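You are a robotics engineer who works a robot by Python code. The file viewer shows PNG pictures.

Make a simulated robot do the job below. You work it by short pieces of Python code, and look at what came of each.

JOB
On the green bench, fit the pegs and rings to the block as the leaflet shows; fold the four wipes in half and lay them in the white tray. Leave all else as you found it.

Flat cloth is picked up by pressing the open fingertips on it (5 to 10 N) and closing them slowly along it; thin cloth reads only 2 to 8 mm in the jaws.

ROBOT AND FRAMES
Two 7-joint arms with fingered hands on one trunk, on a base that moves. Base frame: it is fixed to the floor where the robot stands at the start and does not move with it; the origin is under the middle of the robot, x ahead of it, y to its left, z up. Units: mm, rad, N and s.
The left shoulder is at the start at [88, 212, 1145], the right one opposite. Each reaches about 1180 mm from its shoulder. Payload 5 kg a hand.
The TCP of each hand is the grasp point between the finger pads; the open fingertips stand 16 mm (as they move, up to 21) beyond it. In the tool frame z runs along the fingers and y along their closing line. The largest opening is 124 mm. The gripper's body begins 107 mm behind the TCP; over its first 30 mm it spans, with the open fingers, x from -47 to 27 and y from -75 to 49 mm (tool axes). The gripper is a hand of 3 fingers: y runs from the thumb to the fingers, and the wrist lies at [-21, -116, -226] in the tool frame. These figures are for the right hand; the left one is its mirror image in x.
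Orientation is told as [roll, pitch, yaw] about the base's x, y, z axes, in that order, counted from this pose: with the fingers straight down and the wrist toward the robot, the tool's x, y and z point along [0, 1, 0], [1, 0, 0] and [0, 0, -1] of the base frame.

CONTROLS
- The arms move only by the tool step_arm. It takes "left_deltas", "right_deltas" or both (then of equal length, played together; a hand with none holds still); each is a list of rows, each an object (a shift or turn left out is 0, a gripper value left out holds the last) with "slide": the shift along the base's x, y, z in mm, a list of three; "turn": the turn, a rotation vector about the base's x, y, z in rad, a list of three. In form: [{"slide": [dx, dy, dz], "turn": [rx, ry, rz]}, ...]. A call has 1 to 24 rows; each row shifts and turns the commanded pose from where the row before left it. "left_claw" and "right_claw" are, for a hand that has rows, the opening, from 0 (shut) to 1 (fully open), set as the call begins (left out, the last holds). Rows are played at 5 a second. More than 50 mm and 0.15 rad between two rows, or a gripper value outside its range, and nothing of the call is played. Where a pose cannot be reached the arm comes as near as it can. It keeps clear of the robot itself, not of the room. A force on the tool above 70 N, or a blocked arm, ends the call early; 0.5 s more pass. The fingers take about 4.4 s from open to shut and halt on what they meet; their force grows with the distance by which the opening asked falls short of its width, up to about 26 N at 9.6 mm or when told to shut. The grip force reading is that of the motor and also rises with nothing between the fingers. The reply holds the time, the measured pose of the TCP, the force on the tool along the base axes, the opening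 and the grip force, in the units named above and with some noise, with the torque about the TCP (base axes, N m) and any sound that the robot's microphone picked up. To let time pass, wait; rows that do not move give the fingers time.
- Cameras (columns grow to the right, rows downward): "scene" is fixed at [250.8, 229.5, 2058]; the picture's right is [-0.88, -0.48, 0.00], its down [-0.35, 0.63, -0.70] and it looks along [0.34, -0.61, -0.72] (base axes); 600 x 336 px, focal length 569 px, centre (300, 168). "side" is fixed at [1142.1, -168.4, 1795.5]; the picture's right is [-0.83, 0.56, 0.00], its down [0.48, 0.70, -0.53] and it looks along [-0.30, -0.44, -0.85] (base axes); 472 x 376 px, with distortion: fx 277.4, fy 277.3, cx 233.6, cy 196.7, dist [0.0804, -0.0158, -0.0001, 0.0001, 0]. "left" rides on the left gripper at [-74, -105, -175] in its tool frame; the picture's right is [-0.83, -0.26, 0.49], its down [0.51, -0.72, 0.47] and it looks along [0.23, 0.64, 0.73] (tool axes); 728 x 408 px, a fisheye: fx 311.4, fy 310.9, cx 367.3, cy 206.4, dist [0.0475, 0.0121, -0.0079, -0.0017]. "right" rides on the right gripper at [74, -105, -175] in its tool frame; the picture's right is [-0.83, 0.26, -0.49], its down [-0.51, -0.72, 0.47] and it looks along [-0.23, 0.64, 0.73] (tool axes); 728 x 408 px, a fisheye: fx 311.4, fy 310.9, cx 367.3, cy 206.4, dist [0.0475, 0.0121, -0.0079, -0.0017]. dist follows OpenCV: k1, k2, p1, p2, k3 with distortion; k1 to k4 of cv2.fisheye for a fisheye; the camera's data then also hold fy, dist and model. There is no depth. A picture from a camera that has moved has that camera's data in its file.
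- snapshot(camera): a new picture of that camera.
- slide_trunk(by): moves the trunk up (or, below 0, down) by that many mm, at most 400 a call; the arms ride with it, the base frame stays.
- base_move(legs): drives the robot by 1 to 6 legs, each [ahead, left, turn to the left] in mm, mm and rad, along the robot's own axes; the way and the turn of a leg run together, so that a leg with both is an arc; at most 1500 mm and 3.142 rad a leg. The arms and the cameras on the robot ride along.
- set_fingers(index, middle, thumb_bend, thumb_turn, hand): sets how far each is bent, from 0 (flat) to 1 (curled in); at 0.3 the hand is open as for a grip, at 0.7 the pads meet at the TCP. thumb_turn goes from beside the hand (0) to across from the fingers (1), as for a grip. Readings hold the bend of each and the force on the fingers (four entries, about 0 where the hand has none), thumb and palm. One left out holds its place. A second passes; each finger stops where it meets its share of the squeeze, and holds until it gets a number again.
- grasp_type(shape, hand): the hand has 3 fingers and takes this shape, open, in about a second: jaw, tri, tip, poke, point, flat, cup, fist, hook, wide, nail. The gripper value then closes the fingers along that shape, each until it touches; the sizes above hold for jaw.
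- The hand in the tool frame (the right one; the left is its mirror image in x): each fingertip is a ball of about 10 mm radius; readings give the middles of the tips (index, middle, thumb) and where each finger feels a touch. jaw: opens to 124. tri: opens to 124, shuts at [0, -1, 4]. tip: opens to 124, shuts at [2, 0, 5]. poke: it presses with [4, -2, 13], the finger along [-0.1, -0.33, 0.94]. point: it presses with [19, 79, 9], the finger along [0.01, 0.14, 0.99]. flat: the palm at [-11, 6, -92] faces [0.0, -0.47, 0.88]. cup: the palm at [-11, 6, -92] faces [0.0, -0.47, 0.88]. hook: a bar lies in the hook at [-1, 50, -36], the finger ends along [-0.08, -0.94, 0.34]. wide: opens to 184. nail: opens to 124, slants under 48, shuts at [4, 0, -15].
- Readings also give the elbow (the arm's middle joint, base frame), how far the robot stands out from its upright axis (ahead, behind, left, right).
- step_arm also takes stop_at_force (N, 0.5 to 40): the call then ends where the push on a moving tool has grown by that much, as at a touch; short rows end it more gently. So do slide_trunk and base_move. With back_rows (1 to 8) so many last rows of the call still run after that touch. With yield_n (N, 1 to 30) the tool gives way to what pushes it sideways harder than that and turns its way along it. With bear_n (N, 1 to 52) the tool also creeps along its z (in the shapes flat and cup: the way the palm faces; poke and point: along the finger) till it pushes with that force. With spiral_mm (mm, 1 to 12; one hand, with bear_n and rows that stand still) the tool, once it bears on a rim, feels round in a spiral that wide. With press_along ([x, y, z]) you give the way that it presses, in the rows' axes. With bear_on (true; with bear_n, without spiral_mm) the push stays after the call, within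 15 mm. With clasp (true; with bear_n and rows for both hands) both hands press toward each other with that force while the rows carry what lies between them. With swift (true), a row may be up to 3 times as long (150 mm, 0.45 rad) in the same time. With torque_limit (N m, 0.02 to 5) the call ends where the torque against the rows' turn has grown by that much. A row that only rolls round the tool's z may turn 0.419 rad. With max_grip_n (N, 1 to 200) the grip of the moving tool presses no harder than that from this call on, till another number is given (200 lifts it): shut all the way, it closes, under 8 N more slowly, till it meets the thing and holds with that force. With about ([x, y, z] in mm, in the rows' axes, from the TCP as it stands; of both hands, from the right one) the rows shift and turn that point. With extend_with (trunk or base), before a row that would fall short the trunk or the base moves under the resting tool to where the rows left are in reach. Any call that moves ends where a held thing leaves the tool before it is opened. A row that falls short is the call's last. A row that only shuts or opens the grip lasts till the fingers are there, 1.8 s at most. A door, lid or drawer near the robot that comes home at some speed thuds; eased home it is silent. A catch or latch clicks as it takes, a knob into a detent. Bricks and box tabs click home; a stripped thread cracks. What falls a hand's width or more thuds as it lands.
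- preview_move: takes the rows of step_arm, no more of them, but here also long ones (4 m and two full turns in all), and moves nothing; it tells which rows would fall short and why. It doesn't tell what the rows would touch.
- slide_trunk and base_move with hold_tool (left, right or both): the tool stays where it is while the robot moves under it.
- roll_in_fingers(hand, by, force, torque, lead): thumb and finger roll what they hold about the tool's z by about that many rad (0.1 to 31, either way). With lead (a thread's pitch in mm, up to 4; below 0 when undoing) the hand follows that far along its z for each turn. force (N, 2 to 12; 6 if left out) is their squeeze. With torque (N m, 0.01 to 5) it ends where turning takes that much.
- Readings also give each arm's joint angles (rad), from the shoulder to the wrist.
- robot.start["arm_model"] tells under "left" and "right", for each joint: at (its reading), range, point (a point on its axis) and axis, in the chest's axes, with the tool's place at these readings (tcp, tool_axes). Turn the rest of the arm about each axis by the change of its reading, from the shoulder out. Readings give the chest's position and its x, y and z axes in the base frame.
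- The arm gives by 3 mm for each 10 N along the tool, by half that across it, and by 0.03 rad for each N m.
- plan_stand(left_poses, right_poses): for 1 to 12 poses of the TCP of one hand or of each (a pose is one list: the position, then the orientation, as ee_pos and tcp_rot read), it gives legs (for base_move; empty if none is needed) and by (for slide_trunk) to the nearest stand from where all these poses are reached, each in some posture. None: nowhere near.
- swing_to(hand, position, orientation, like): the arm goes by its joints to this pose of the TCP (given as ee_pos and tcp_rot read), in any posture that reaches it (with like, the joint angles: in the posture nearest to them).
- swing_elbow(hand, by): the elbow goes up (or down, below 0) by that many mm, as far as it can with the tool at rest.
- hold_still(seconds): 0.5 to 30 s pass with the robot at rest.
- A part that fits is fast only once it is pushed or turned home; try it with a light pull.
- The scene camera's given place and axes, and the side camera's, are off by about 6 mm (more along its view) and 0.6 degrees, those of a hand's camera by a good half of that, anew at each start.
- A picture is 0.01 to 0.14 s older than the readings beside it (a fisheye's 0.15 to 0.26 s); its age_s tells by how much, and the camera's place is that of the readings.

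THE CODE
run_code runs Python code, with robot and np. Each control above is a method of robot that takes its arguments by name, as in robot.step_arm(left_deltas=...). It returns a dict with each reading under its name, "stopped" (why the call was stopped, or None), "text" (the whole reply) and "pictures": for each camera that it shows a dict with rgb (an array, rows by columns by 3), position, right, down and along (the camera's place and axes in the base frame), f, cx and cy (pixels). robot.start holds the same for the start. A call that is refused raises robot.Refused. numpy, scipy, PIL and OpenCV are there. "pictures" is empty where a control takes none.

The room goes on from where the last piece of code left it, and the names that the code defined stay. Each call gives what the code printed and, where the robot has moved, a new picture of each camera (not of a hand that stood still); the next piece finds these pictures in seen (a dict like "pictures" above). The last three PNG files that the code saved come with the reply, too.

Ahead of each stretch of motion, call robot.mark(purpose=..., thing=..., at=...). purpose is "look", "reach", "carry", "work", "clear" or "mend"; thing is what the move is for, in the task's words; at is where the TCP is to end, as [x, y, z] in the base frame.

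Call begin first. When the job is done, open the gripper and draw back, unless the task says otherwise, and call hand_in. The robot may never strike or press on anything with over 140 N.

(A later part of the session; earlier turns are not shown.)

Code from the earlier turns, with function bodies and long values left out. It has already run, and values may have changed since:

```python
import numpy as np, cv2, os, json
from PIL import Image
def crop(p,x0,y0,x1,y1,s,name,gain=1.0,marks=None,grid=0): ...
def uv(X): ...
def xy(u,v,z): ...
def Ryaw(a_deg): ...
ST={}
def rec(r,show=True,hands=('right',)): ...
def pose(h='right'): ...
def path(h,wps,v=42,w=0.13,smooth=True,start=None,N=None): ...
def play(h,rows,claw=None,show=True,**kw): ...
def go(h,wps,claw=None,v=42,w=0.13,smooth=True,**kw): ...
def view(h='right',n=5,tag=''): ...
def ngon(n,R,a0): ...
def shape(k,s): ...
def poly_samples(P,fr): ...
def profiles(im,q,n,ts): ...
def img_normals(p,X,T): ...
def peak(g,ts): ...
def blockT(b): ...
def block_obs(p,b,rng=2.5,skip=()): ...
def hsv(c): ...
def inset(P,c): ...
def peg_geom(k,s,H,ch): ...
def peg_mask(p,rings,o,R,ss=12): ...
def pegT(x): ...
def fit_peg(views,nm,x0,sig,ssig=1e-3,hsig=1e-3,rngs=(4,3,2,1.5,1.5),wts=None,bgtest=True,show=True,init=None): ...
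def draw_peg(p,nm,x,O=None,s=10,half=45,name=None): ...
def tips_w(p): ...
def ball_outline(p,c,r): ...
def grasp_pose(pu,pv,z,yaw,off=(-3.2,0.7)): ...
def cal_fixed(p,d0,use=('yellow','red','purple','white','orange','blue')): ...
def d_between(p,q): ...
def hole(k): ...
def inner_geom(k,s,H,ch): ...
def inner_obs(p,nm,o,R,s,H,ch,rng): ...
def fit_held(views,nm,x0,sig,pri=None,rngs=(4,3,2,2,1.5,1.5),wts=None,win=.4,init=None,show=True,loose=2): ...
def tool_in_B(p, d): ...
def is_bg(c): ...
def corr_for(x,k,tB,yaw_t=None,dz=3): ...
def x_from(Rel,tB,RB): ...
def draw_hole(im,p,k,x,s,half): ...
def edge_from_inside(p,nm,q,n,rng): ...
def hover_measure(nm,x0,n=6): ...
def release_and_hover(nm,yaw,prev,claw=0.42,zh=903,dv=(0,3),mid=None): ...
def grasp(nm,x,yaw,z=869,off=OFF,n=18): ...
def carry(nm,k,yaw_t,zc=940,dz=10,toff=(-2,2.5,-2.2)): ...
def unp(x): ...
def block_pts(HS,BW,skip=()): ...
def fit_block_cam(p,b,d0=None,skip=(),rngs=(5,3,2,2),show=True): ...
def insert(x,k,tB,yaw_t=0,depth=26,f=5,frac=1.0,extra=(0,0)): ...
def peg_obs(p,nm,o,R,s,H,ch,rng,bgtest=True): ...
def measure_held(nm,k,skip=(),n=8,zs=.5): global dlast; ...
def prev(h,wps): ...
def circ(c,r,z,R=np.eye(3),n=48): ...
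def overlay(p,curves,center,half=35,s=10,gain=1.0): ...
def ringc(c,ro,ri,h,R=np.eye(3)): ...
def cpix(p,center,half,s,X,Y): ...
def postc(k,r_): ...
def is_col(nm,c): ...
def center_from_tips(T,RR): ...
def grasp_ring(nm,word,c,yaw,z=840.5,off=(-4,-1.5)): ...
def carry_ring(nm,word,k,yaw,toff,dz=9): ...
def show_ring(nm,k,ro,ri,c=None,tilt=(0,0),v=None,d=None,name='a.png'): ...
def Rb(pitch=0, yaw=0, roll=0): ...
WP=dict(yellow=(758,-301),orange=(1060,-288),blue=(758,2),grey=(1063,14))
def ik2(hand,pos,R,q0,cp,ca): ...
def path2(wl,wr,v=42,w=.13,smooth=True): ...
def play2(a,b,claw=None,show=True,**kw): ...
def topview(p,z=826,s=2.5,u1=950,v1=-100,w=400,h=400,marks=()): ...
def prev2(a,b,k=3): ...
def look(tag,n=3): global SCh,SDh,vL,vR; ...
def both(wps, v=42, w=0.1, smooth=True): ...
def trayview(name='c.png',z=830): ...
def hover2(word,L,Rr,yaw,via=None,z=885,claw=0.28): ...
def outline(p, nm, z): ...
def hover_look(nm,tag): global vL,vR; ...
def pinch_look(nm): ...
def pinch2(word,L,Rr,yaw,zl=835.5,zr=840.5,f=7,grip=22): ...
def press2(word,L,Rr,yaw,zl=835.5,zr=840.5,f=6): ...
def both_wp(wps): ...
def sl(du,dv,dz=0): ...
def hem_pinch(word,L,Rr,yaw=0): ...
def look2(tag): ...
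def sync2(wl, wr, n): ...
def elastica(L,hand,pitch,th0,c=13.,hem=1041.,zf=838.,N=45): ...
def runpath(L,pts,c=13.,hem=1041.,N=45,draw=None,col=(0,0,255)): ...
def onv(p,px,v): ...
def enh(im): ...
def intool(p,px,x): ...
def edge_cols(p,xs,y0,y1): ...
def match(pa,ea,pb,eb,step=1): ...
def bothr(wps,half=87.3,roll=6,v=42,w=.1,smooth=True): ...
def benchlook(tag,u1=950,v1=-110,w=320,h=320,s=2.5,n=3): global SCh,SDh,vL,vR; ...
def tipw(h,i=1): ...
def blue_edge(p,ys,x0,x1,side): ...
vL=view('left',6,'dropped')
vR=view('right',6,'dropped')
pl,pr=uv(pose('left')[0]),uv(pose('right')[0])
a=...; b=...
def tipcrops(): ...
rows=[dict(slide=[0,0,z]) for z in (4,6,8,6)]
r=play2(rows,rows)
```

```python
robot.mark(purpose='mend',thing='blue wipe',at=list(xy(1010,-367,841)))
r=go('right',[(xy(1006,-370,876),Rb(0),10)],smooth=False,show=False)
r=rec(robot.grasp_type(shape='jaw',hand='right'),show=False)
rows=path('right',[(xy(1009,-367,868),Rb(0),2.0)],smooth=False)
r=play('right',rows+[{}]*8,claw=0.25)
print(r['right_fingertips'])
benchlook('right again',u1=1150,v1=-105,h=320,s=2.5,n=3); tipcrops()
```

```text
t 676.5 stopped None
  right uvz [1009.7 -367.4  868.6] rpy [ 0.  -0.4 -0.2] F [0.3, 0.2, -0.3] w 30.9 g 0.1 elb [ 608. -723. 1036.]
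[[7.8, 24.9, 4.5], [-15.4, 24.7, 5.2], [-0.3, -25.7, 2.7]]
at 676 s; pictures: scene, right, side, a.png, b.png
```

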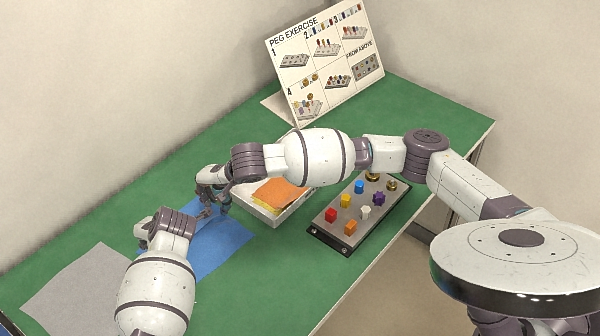

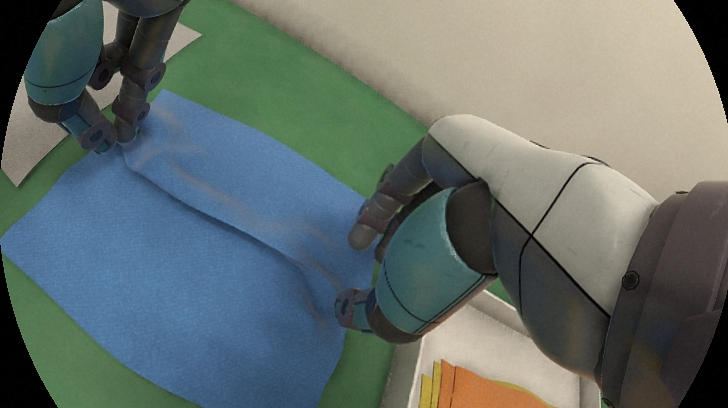

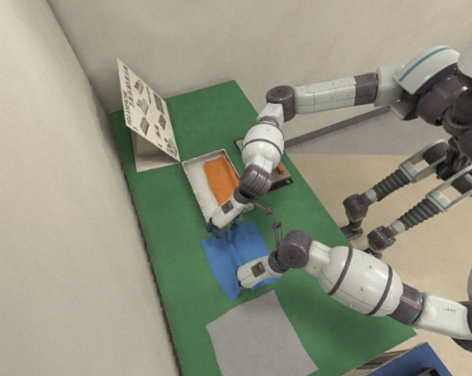

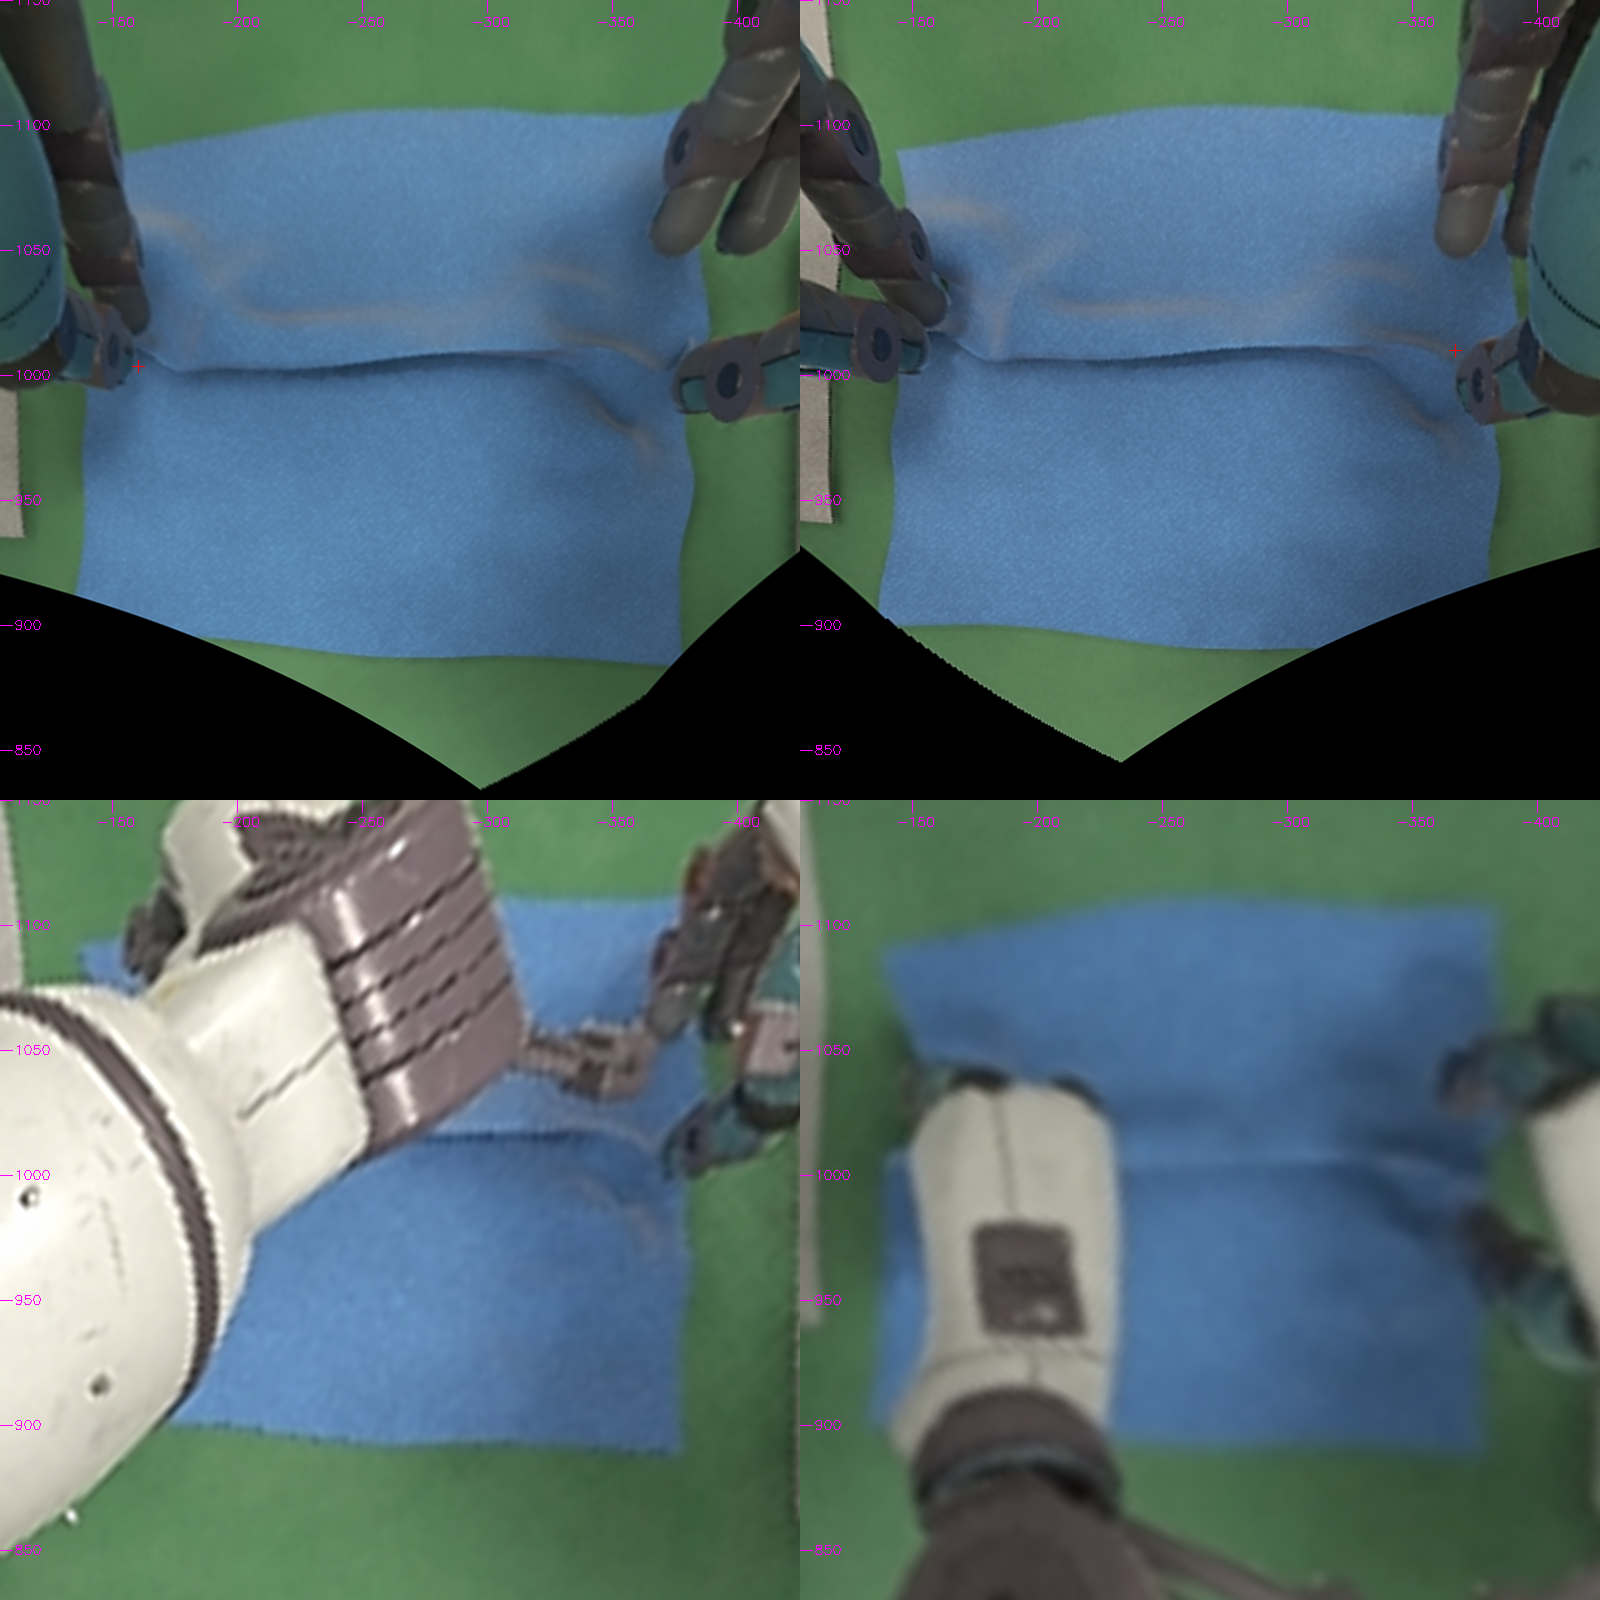

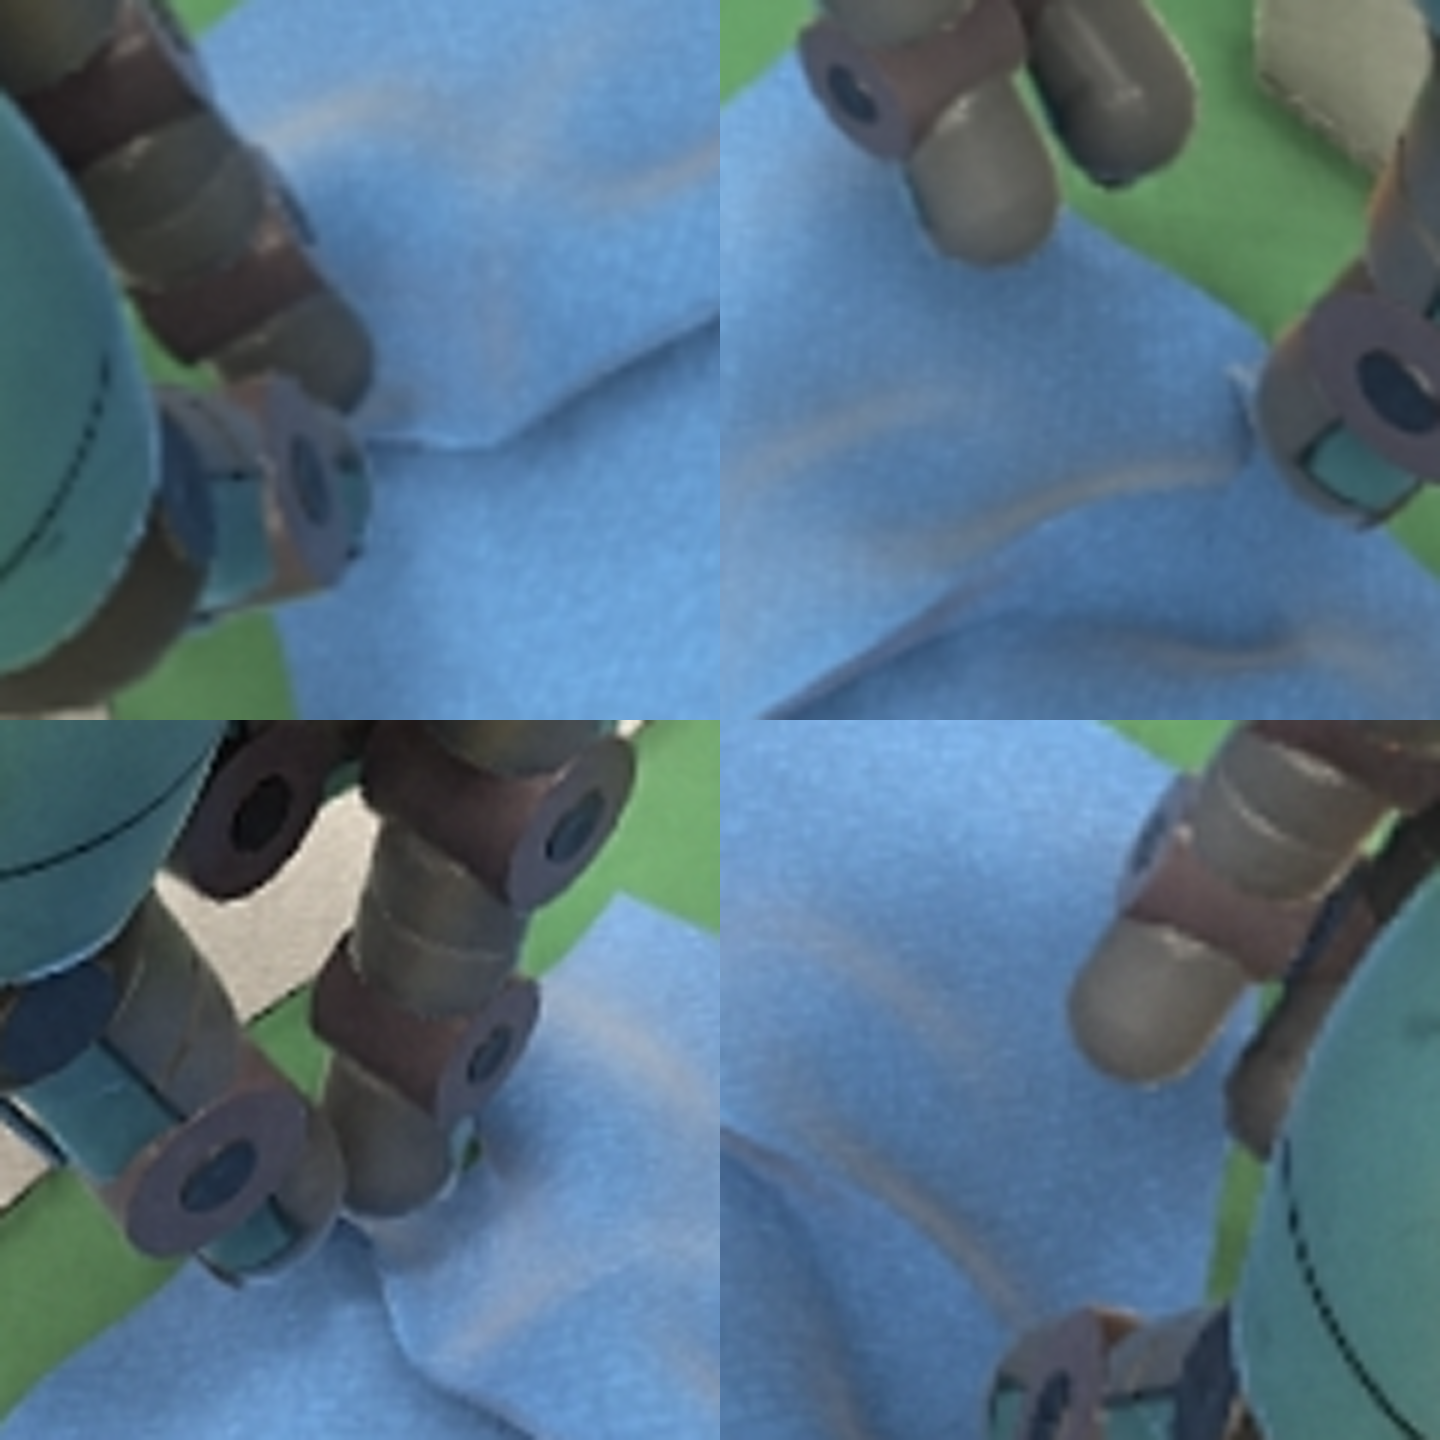

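```python
print(ST['left_fingertips'],ST['left_width'],ST['left_grip_force'])
robot.mark(purpose='mend',thing='blue wipe',at=list(xy(1008,-366,841)))
r=go('right',[(xy(1008,-366,852),Rb(0),9),(xy(1008,-366,843),Rb(0),6)],smooth=False,show=False)
r=play('right',[{}]*5,bear_n=6.5)
r=play('right',[{}]*9,claw=0.0,bear_n=6.5,max_grip_n=22)
print(r['right_fingertips'])
rows=[dict(slide=[0,0,z]) for z in (2,2,1,0)]
r=play('right',rows,claw=0.0,show=False)
print(r['right_fingertips'],r['left_fingertips'])
benchlook('right again',u1=1150,v1=-105,h=320,s=2.5,n=3); tipcrops()
```

```text
[[-5.8, 7.6, 6.6], [13.8, -3.2, -65.2], [1.2, -8.8, 2.4]] 0.0 3.1
t 679.0 stopped None
  right uvz [1007.6 -364.8  840.7] rpy [0.  0.2 0.4] F [-0.5, 0.5, 7.4] w 27.9 g 0.1 elb [ 606. -721. 1021.]
t 682.4 stopped None
  right uvz [1008.5 -365.6  839.6] rpy [ 0.  -0.1  0.3] F [1.2, -1.6, 6.4] w 0.0 g 22.0 elb [ 605. -721. 1020.]
[[11.2, 2.8, 3.8], [-16.1, 14.1, 3.3], [-4.1, -0.3, 0.1]]
[[10.9, 1.4, 4.3], [-16.1, 14.1, 3.3], [-4.2, 0.9, -0.1]] [[-5.8, 7.6, 6.6], [13.8, -3.2, -65.2], [1.2, -8.8, 2.4]]
at 683 s; pictures: scene, right, side, a.png, b.png
```

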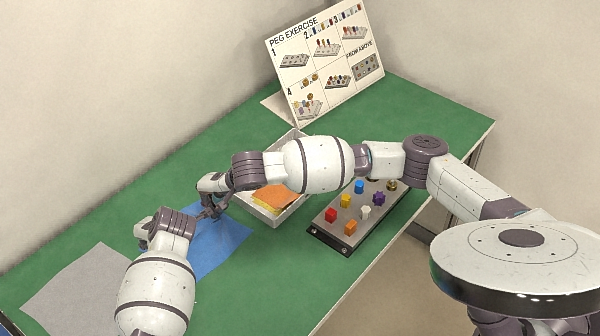

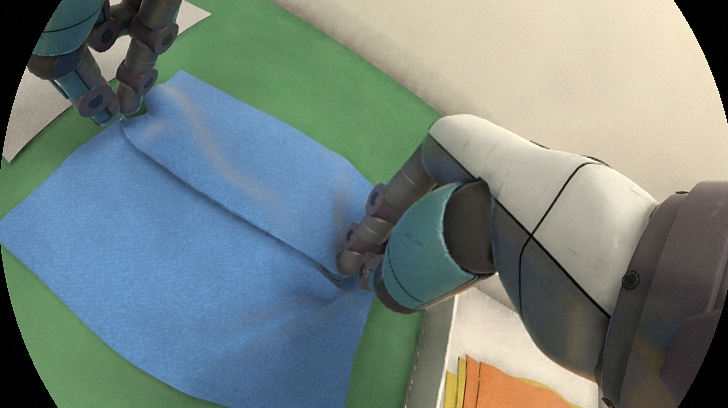

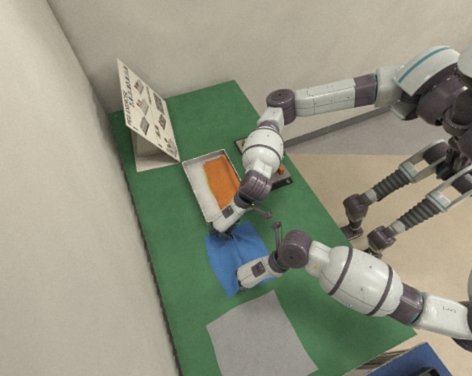

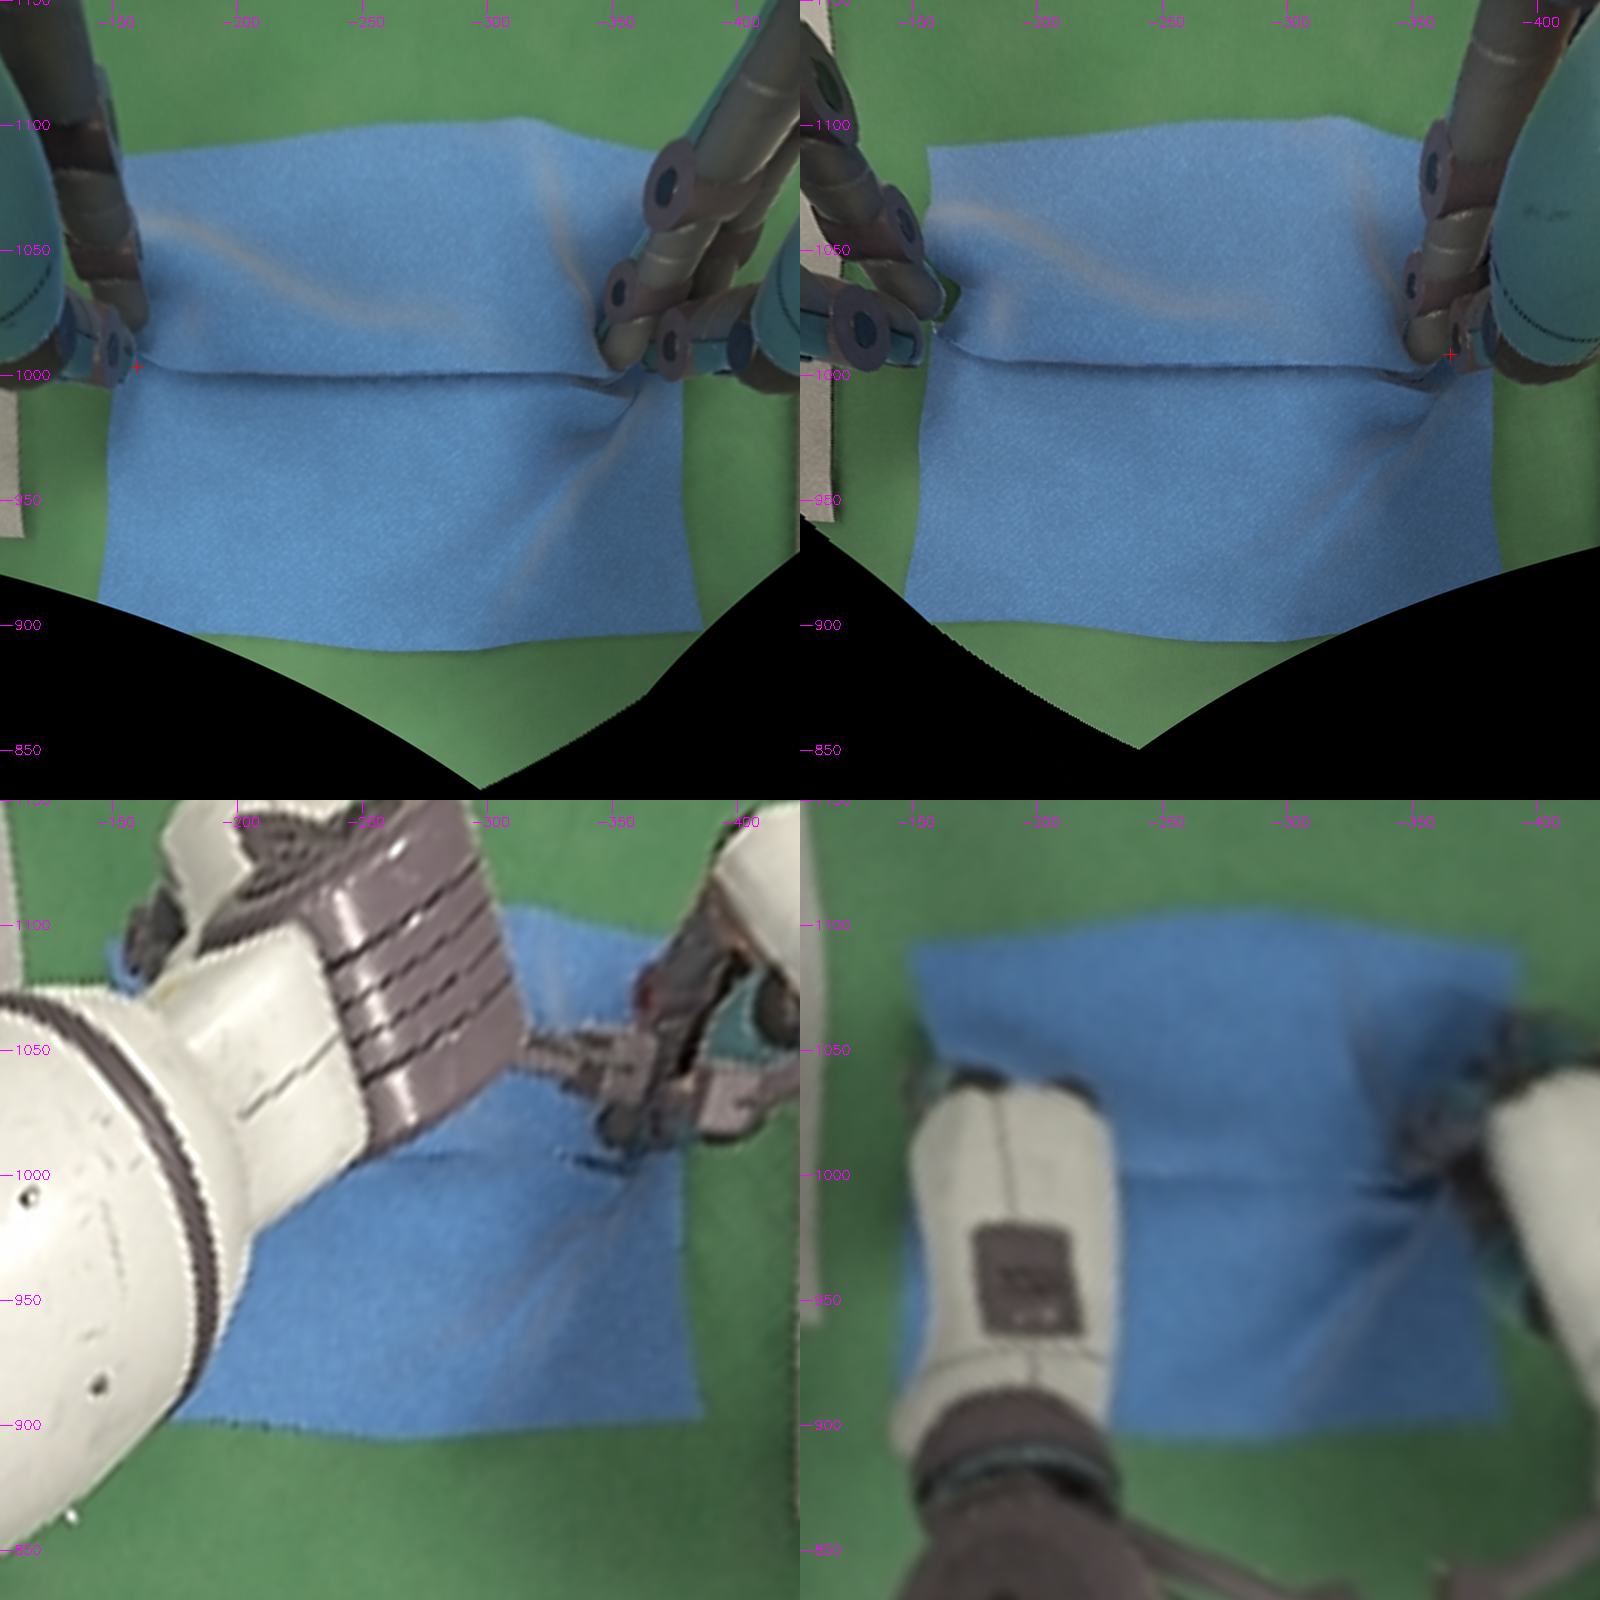

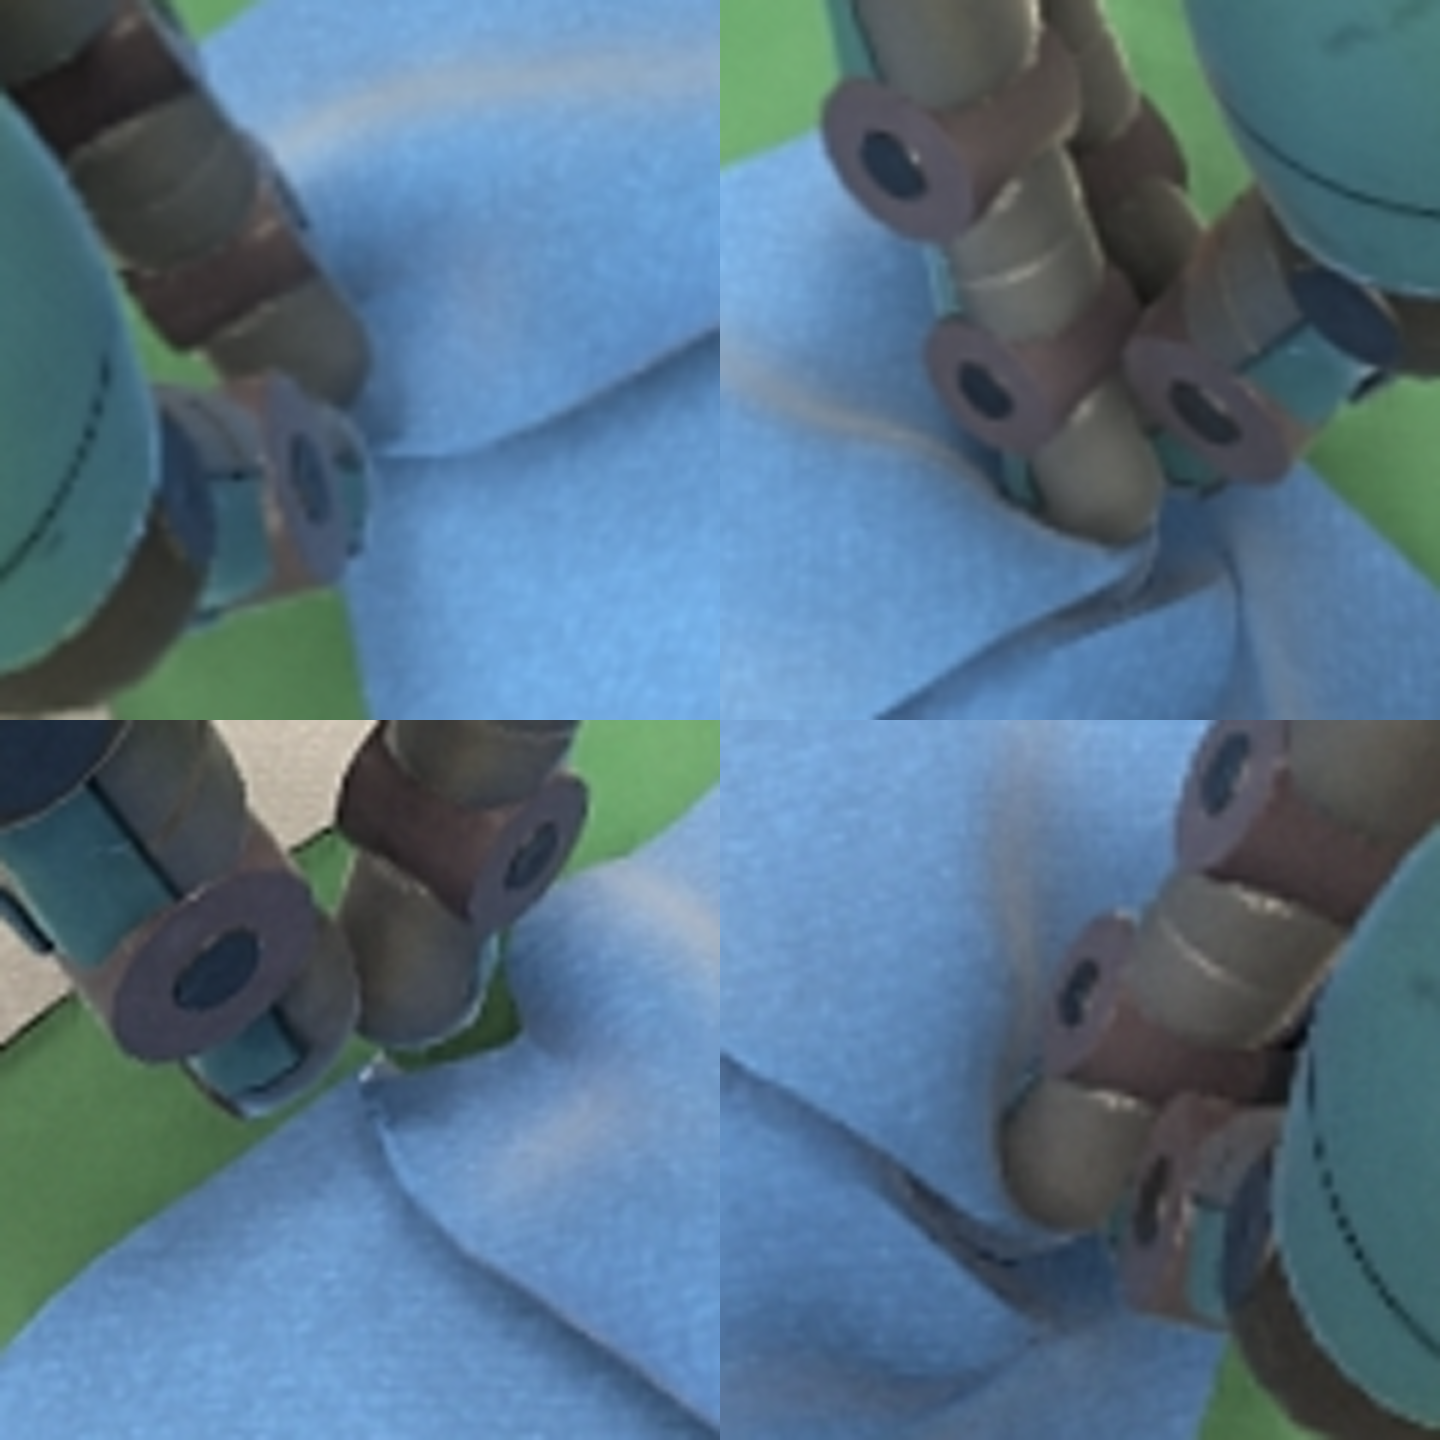

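```python
robot.mark(purpose='mend',thing='blue wipe',at=list(xy(1008,-366,868)))
r=play2([dict(slide=[0,0,z]) for z in (5,6,7,5)],[dict(slide=[0,0,z]) for z in (4,6,8,6)])
print(r['right_fingertips'])
r=rec(robot.grasp_type(shape='jaw',hand='left'),show=False)
r=play('left',path('left',[(xy(1005,-170,872),Rb(0),1.5)],smooth=False)+[{}]*6,claw=0.25)
print(r['left_fingertips'],r['right_fingertips'],r['right_grip_force'])
benchlook('right test',u1=1150,v1=-105,h=320,s=2.5,n=3); tipcrops()
```

```text
t 684.4 stopped stopped in row 4 (right hand): the held thing left the tool; the commanded pose is now the measured one
  left uvz [1003.1 -160.8  877.5] rpy [ 0.4  0.  -0. ] F [-0.4, -0.1, 1.2] w 0.0 g 2.8 elb [ 590.  187. 1083.]
  right uvz [1007.3 -365.1  864.7] rpy [0.  0.1 0.4] F [0.0, 0.3, 0.0] w 0.0 g 21.9 elb [ 608. -721. 1029.]
STOPPED stopped in row 4 (right hand): the held thing left the tool; the commanded pose is now the measured one
[[10.6, 0.3, 3.9], [-16.1, 14.1, 3.3], [-4.3, 2.5, -0.8]]
t 689.0 stopped None
  left uvz [1004.7 -170.2  871.3] rpy [-0.2  0.1 -0. ] F [-0.1, -0.4, 1.5] w 32.4 g 0.0 elb [ 593.  182. 1078.]
[[-8.2, 25.3, 4.4], [14.6, 25.0, 5.0], [0.4, -26.2, 2.3]] [[10.8, 5.2, 3.6], [-15.4, 7.2, 3.4], [-1.6, -7.4, 0.4]] 2.9
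at 689 s; pictures: scene, right, left, side, a.png, b.png
```

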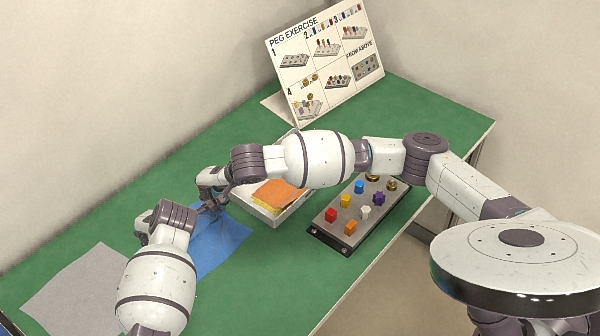

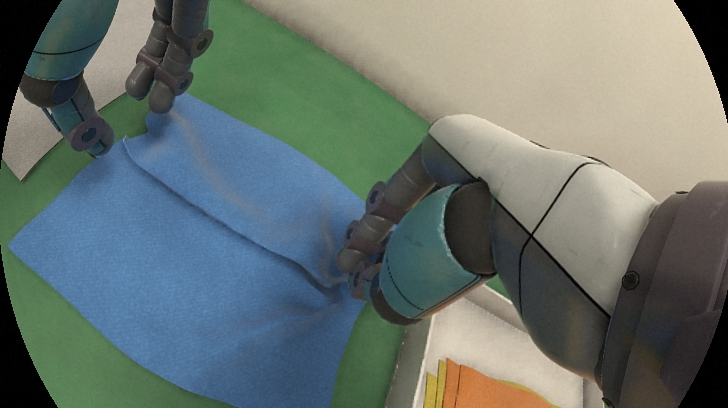

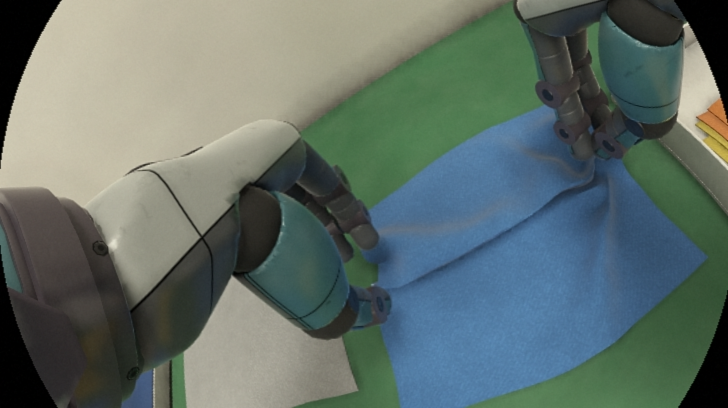

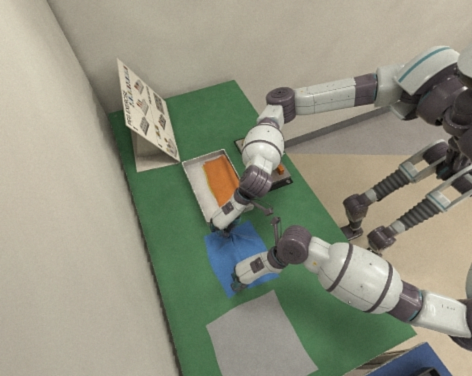

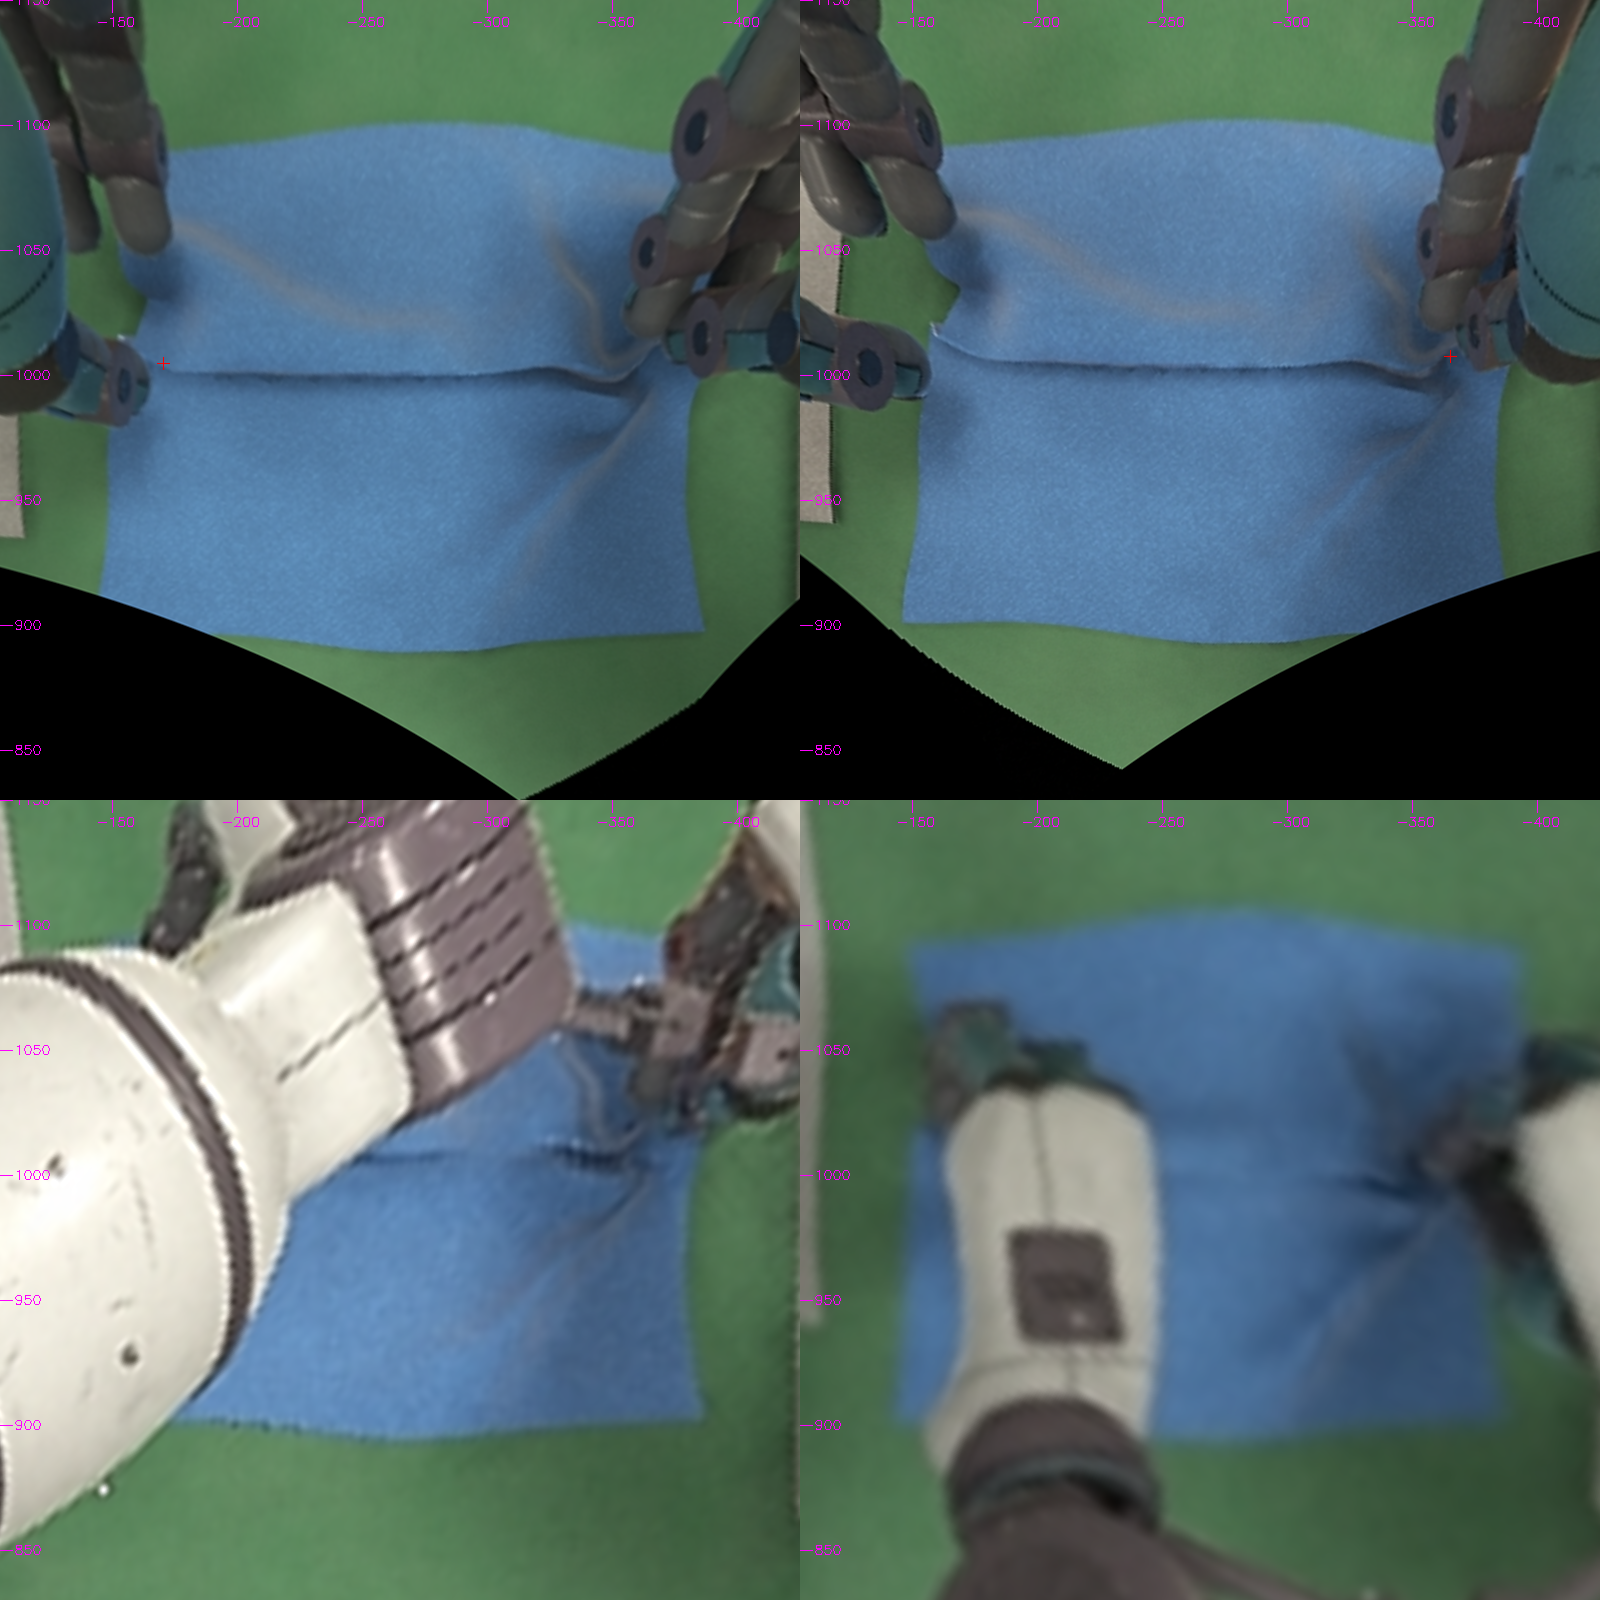

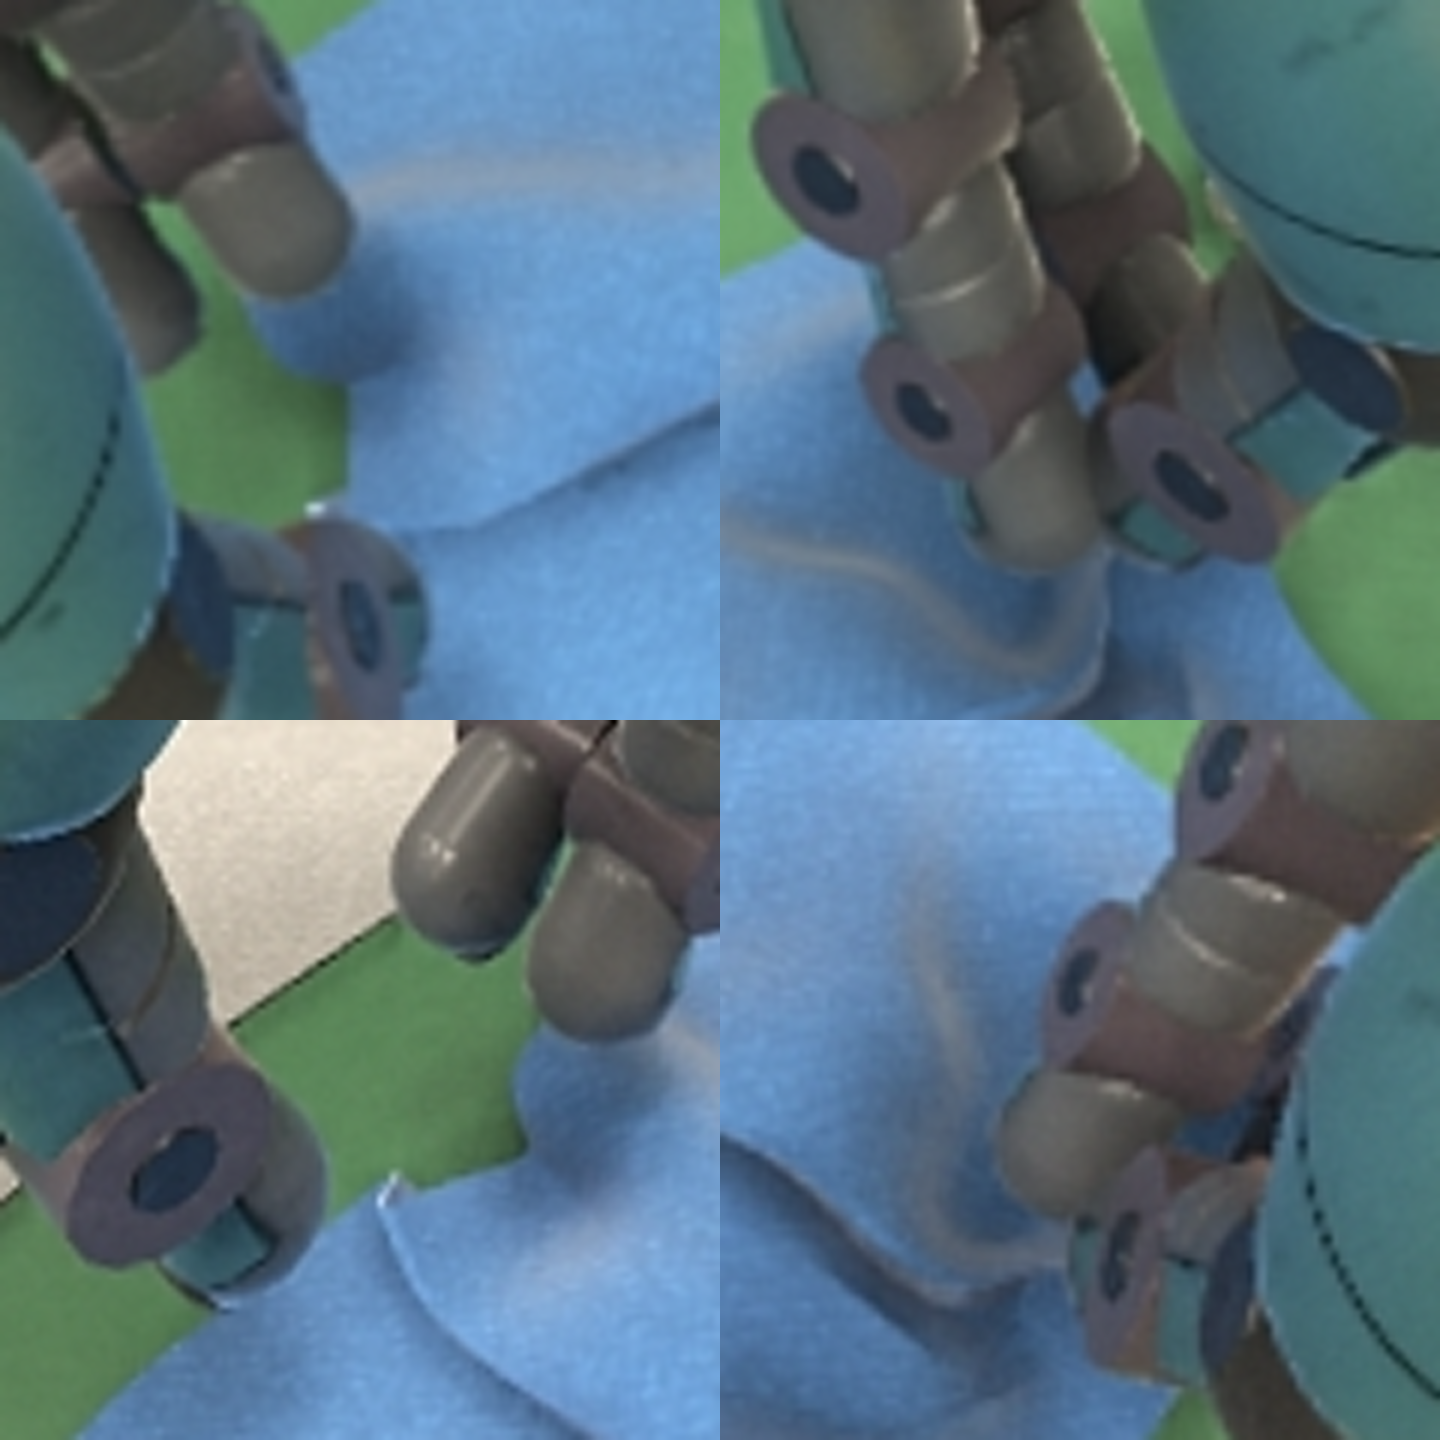

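```python
robot.mark(purpose='mend',thing='blue wipe',at=list(xy(1010,-368,841)))
a,b=sync2([(xy(1009,-175,866),Rb(0))],[(xy(1010,-369,872),Rb(0))],[4])
r=play2(a,b,claw=0.3,show=False)
r=press2('blue wipe',(1009,-175),(1010,-369),0,f=5)
robot.mark(purpose='mend',thing='blue wipe',at=list(xy(1010,-368,841)))
r=play2([{}]*12,[{}]*12,claw=0.84,bear_n=4.5)
print(r['left_fingertips'],r['right_fingertips'])
benchlook('spread',u1=1160,v1=-105,h=320,s=2.5,n=3)
```

```text
t 694.2 stopped None
  left uvz [1008.5 -175.7  835.5] rpy [-0.2  0.  -0.1] F [0.7, -0.7, 4.2] w 38.4 g 0.0 elb [ 594.  173. 1058.]
  right uvz [1010.2 -368.9  840.2] rpy [ 0.1  0.  -0.2] F [0.8, -0.5, 4.1] w 38.1 g 0.1 elb [ 603. -720. 1016.]
t 698.1 stopped None
  left uvz [1008.1 -176.1  836. ] rpy [-0.2 -0.3 -0. ] F [-2.3, 0.0, 5.0] w 101.7 g 0.1 elb [ 594.  173. 1058.]
  right uvz [1010.3 -368.7  840.1] rpy [ 0.  -0.4 -0.1] F [2.5, -0.1, 3.9] w 82.5 g 0.7 elb [ 604. -720. 1015.]
[[-8.0, 60.4, 4.7], [15.1, 59.4, 4.6], [0.2, -63.1, 2.7]] [[9.7, 50.0, 5.2], [-15.2, 54.9, 4.2], [0.3, -48.3, 4.1]]
at 699 s; pictures: scene, right, left, side, a.png
```

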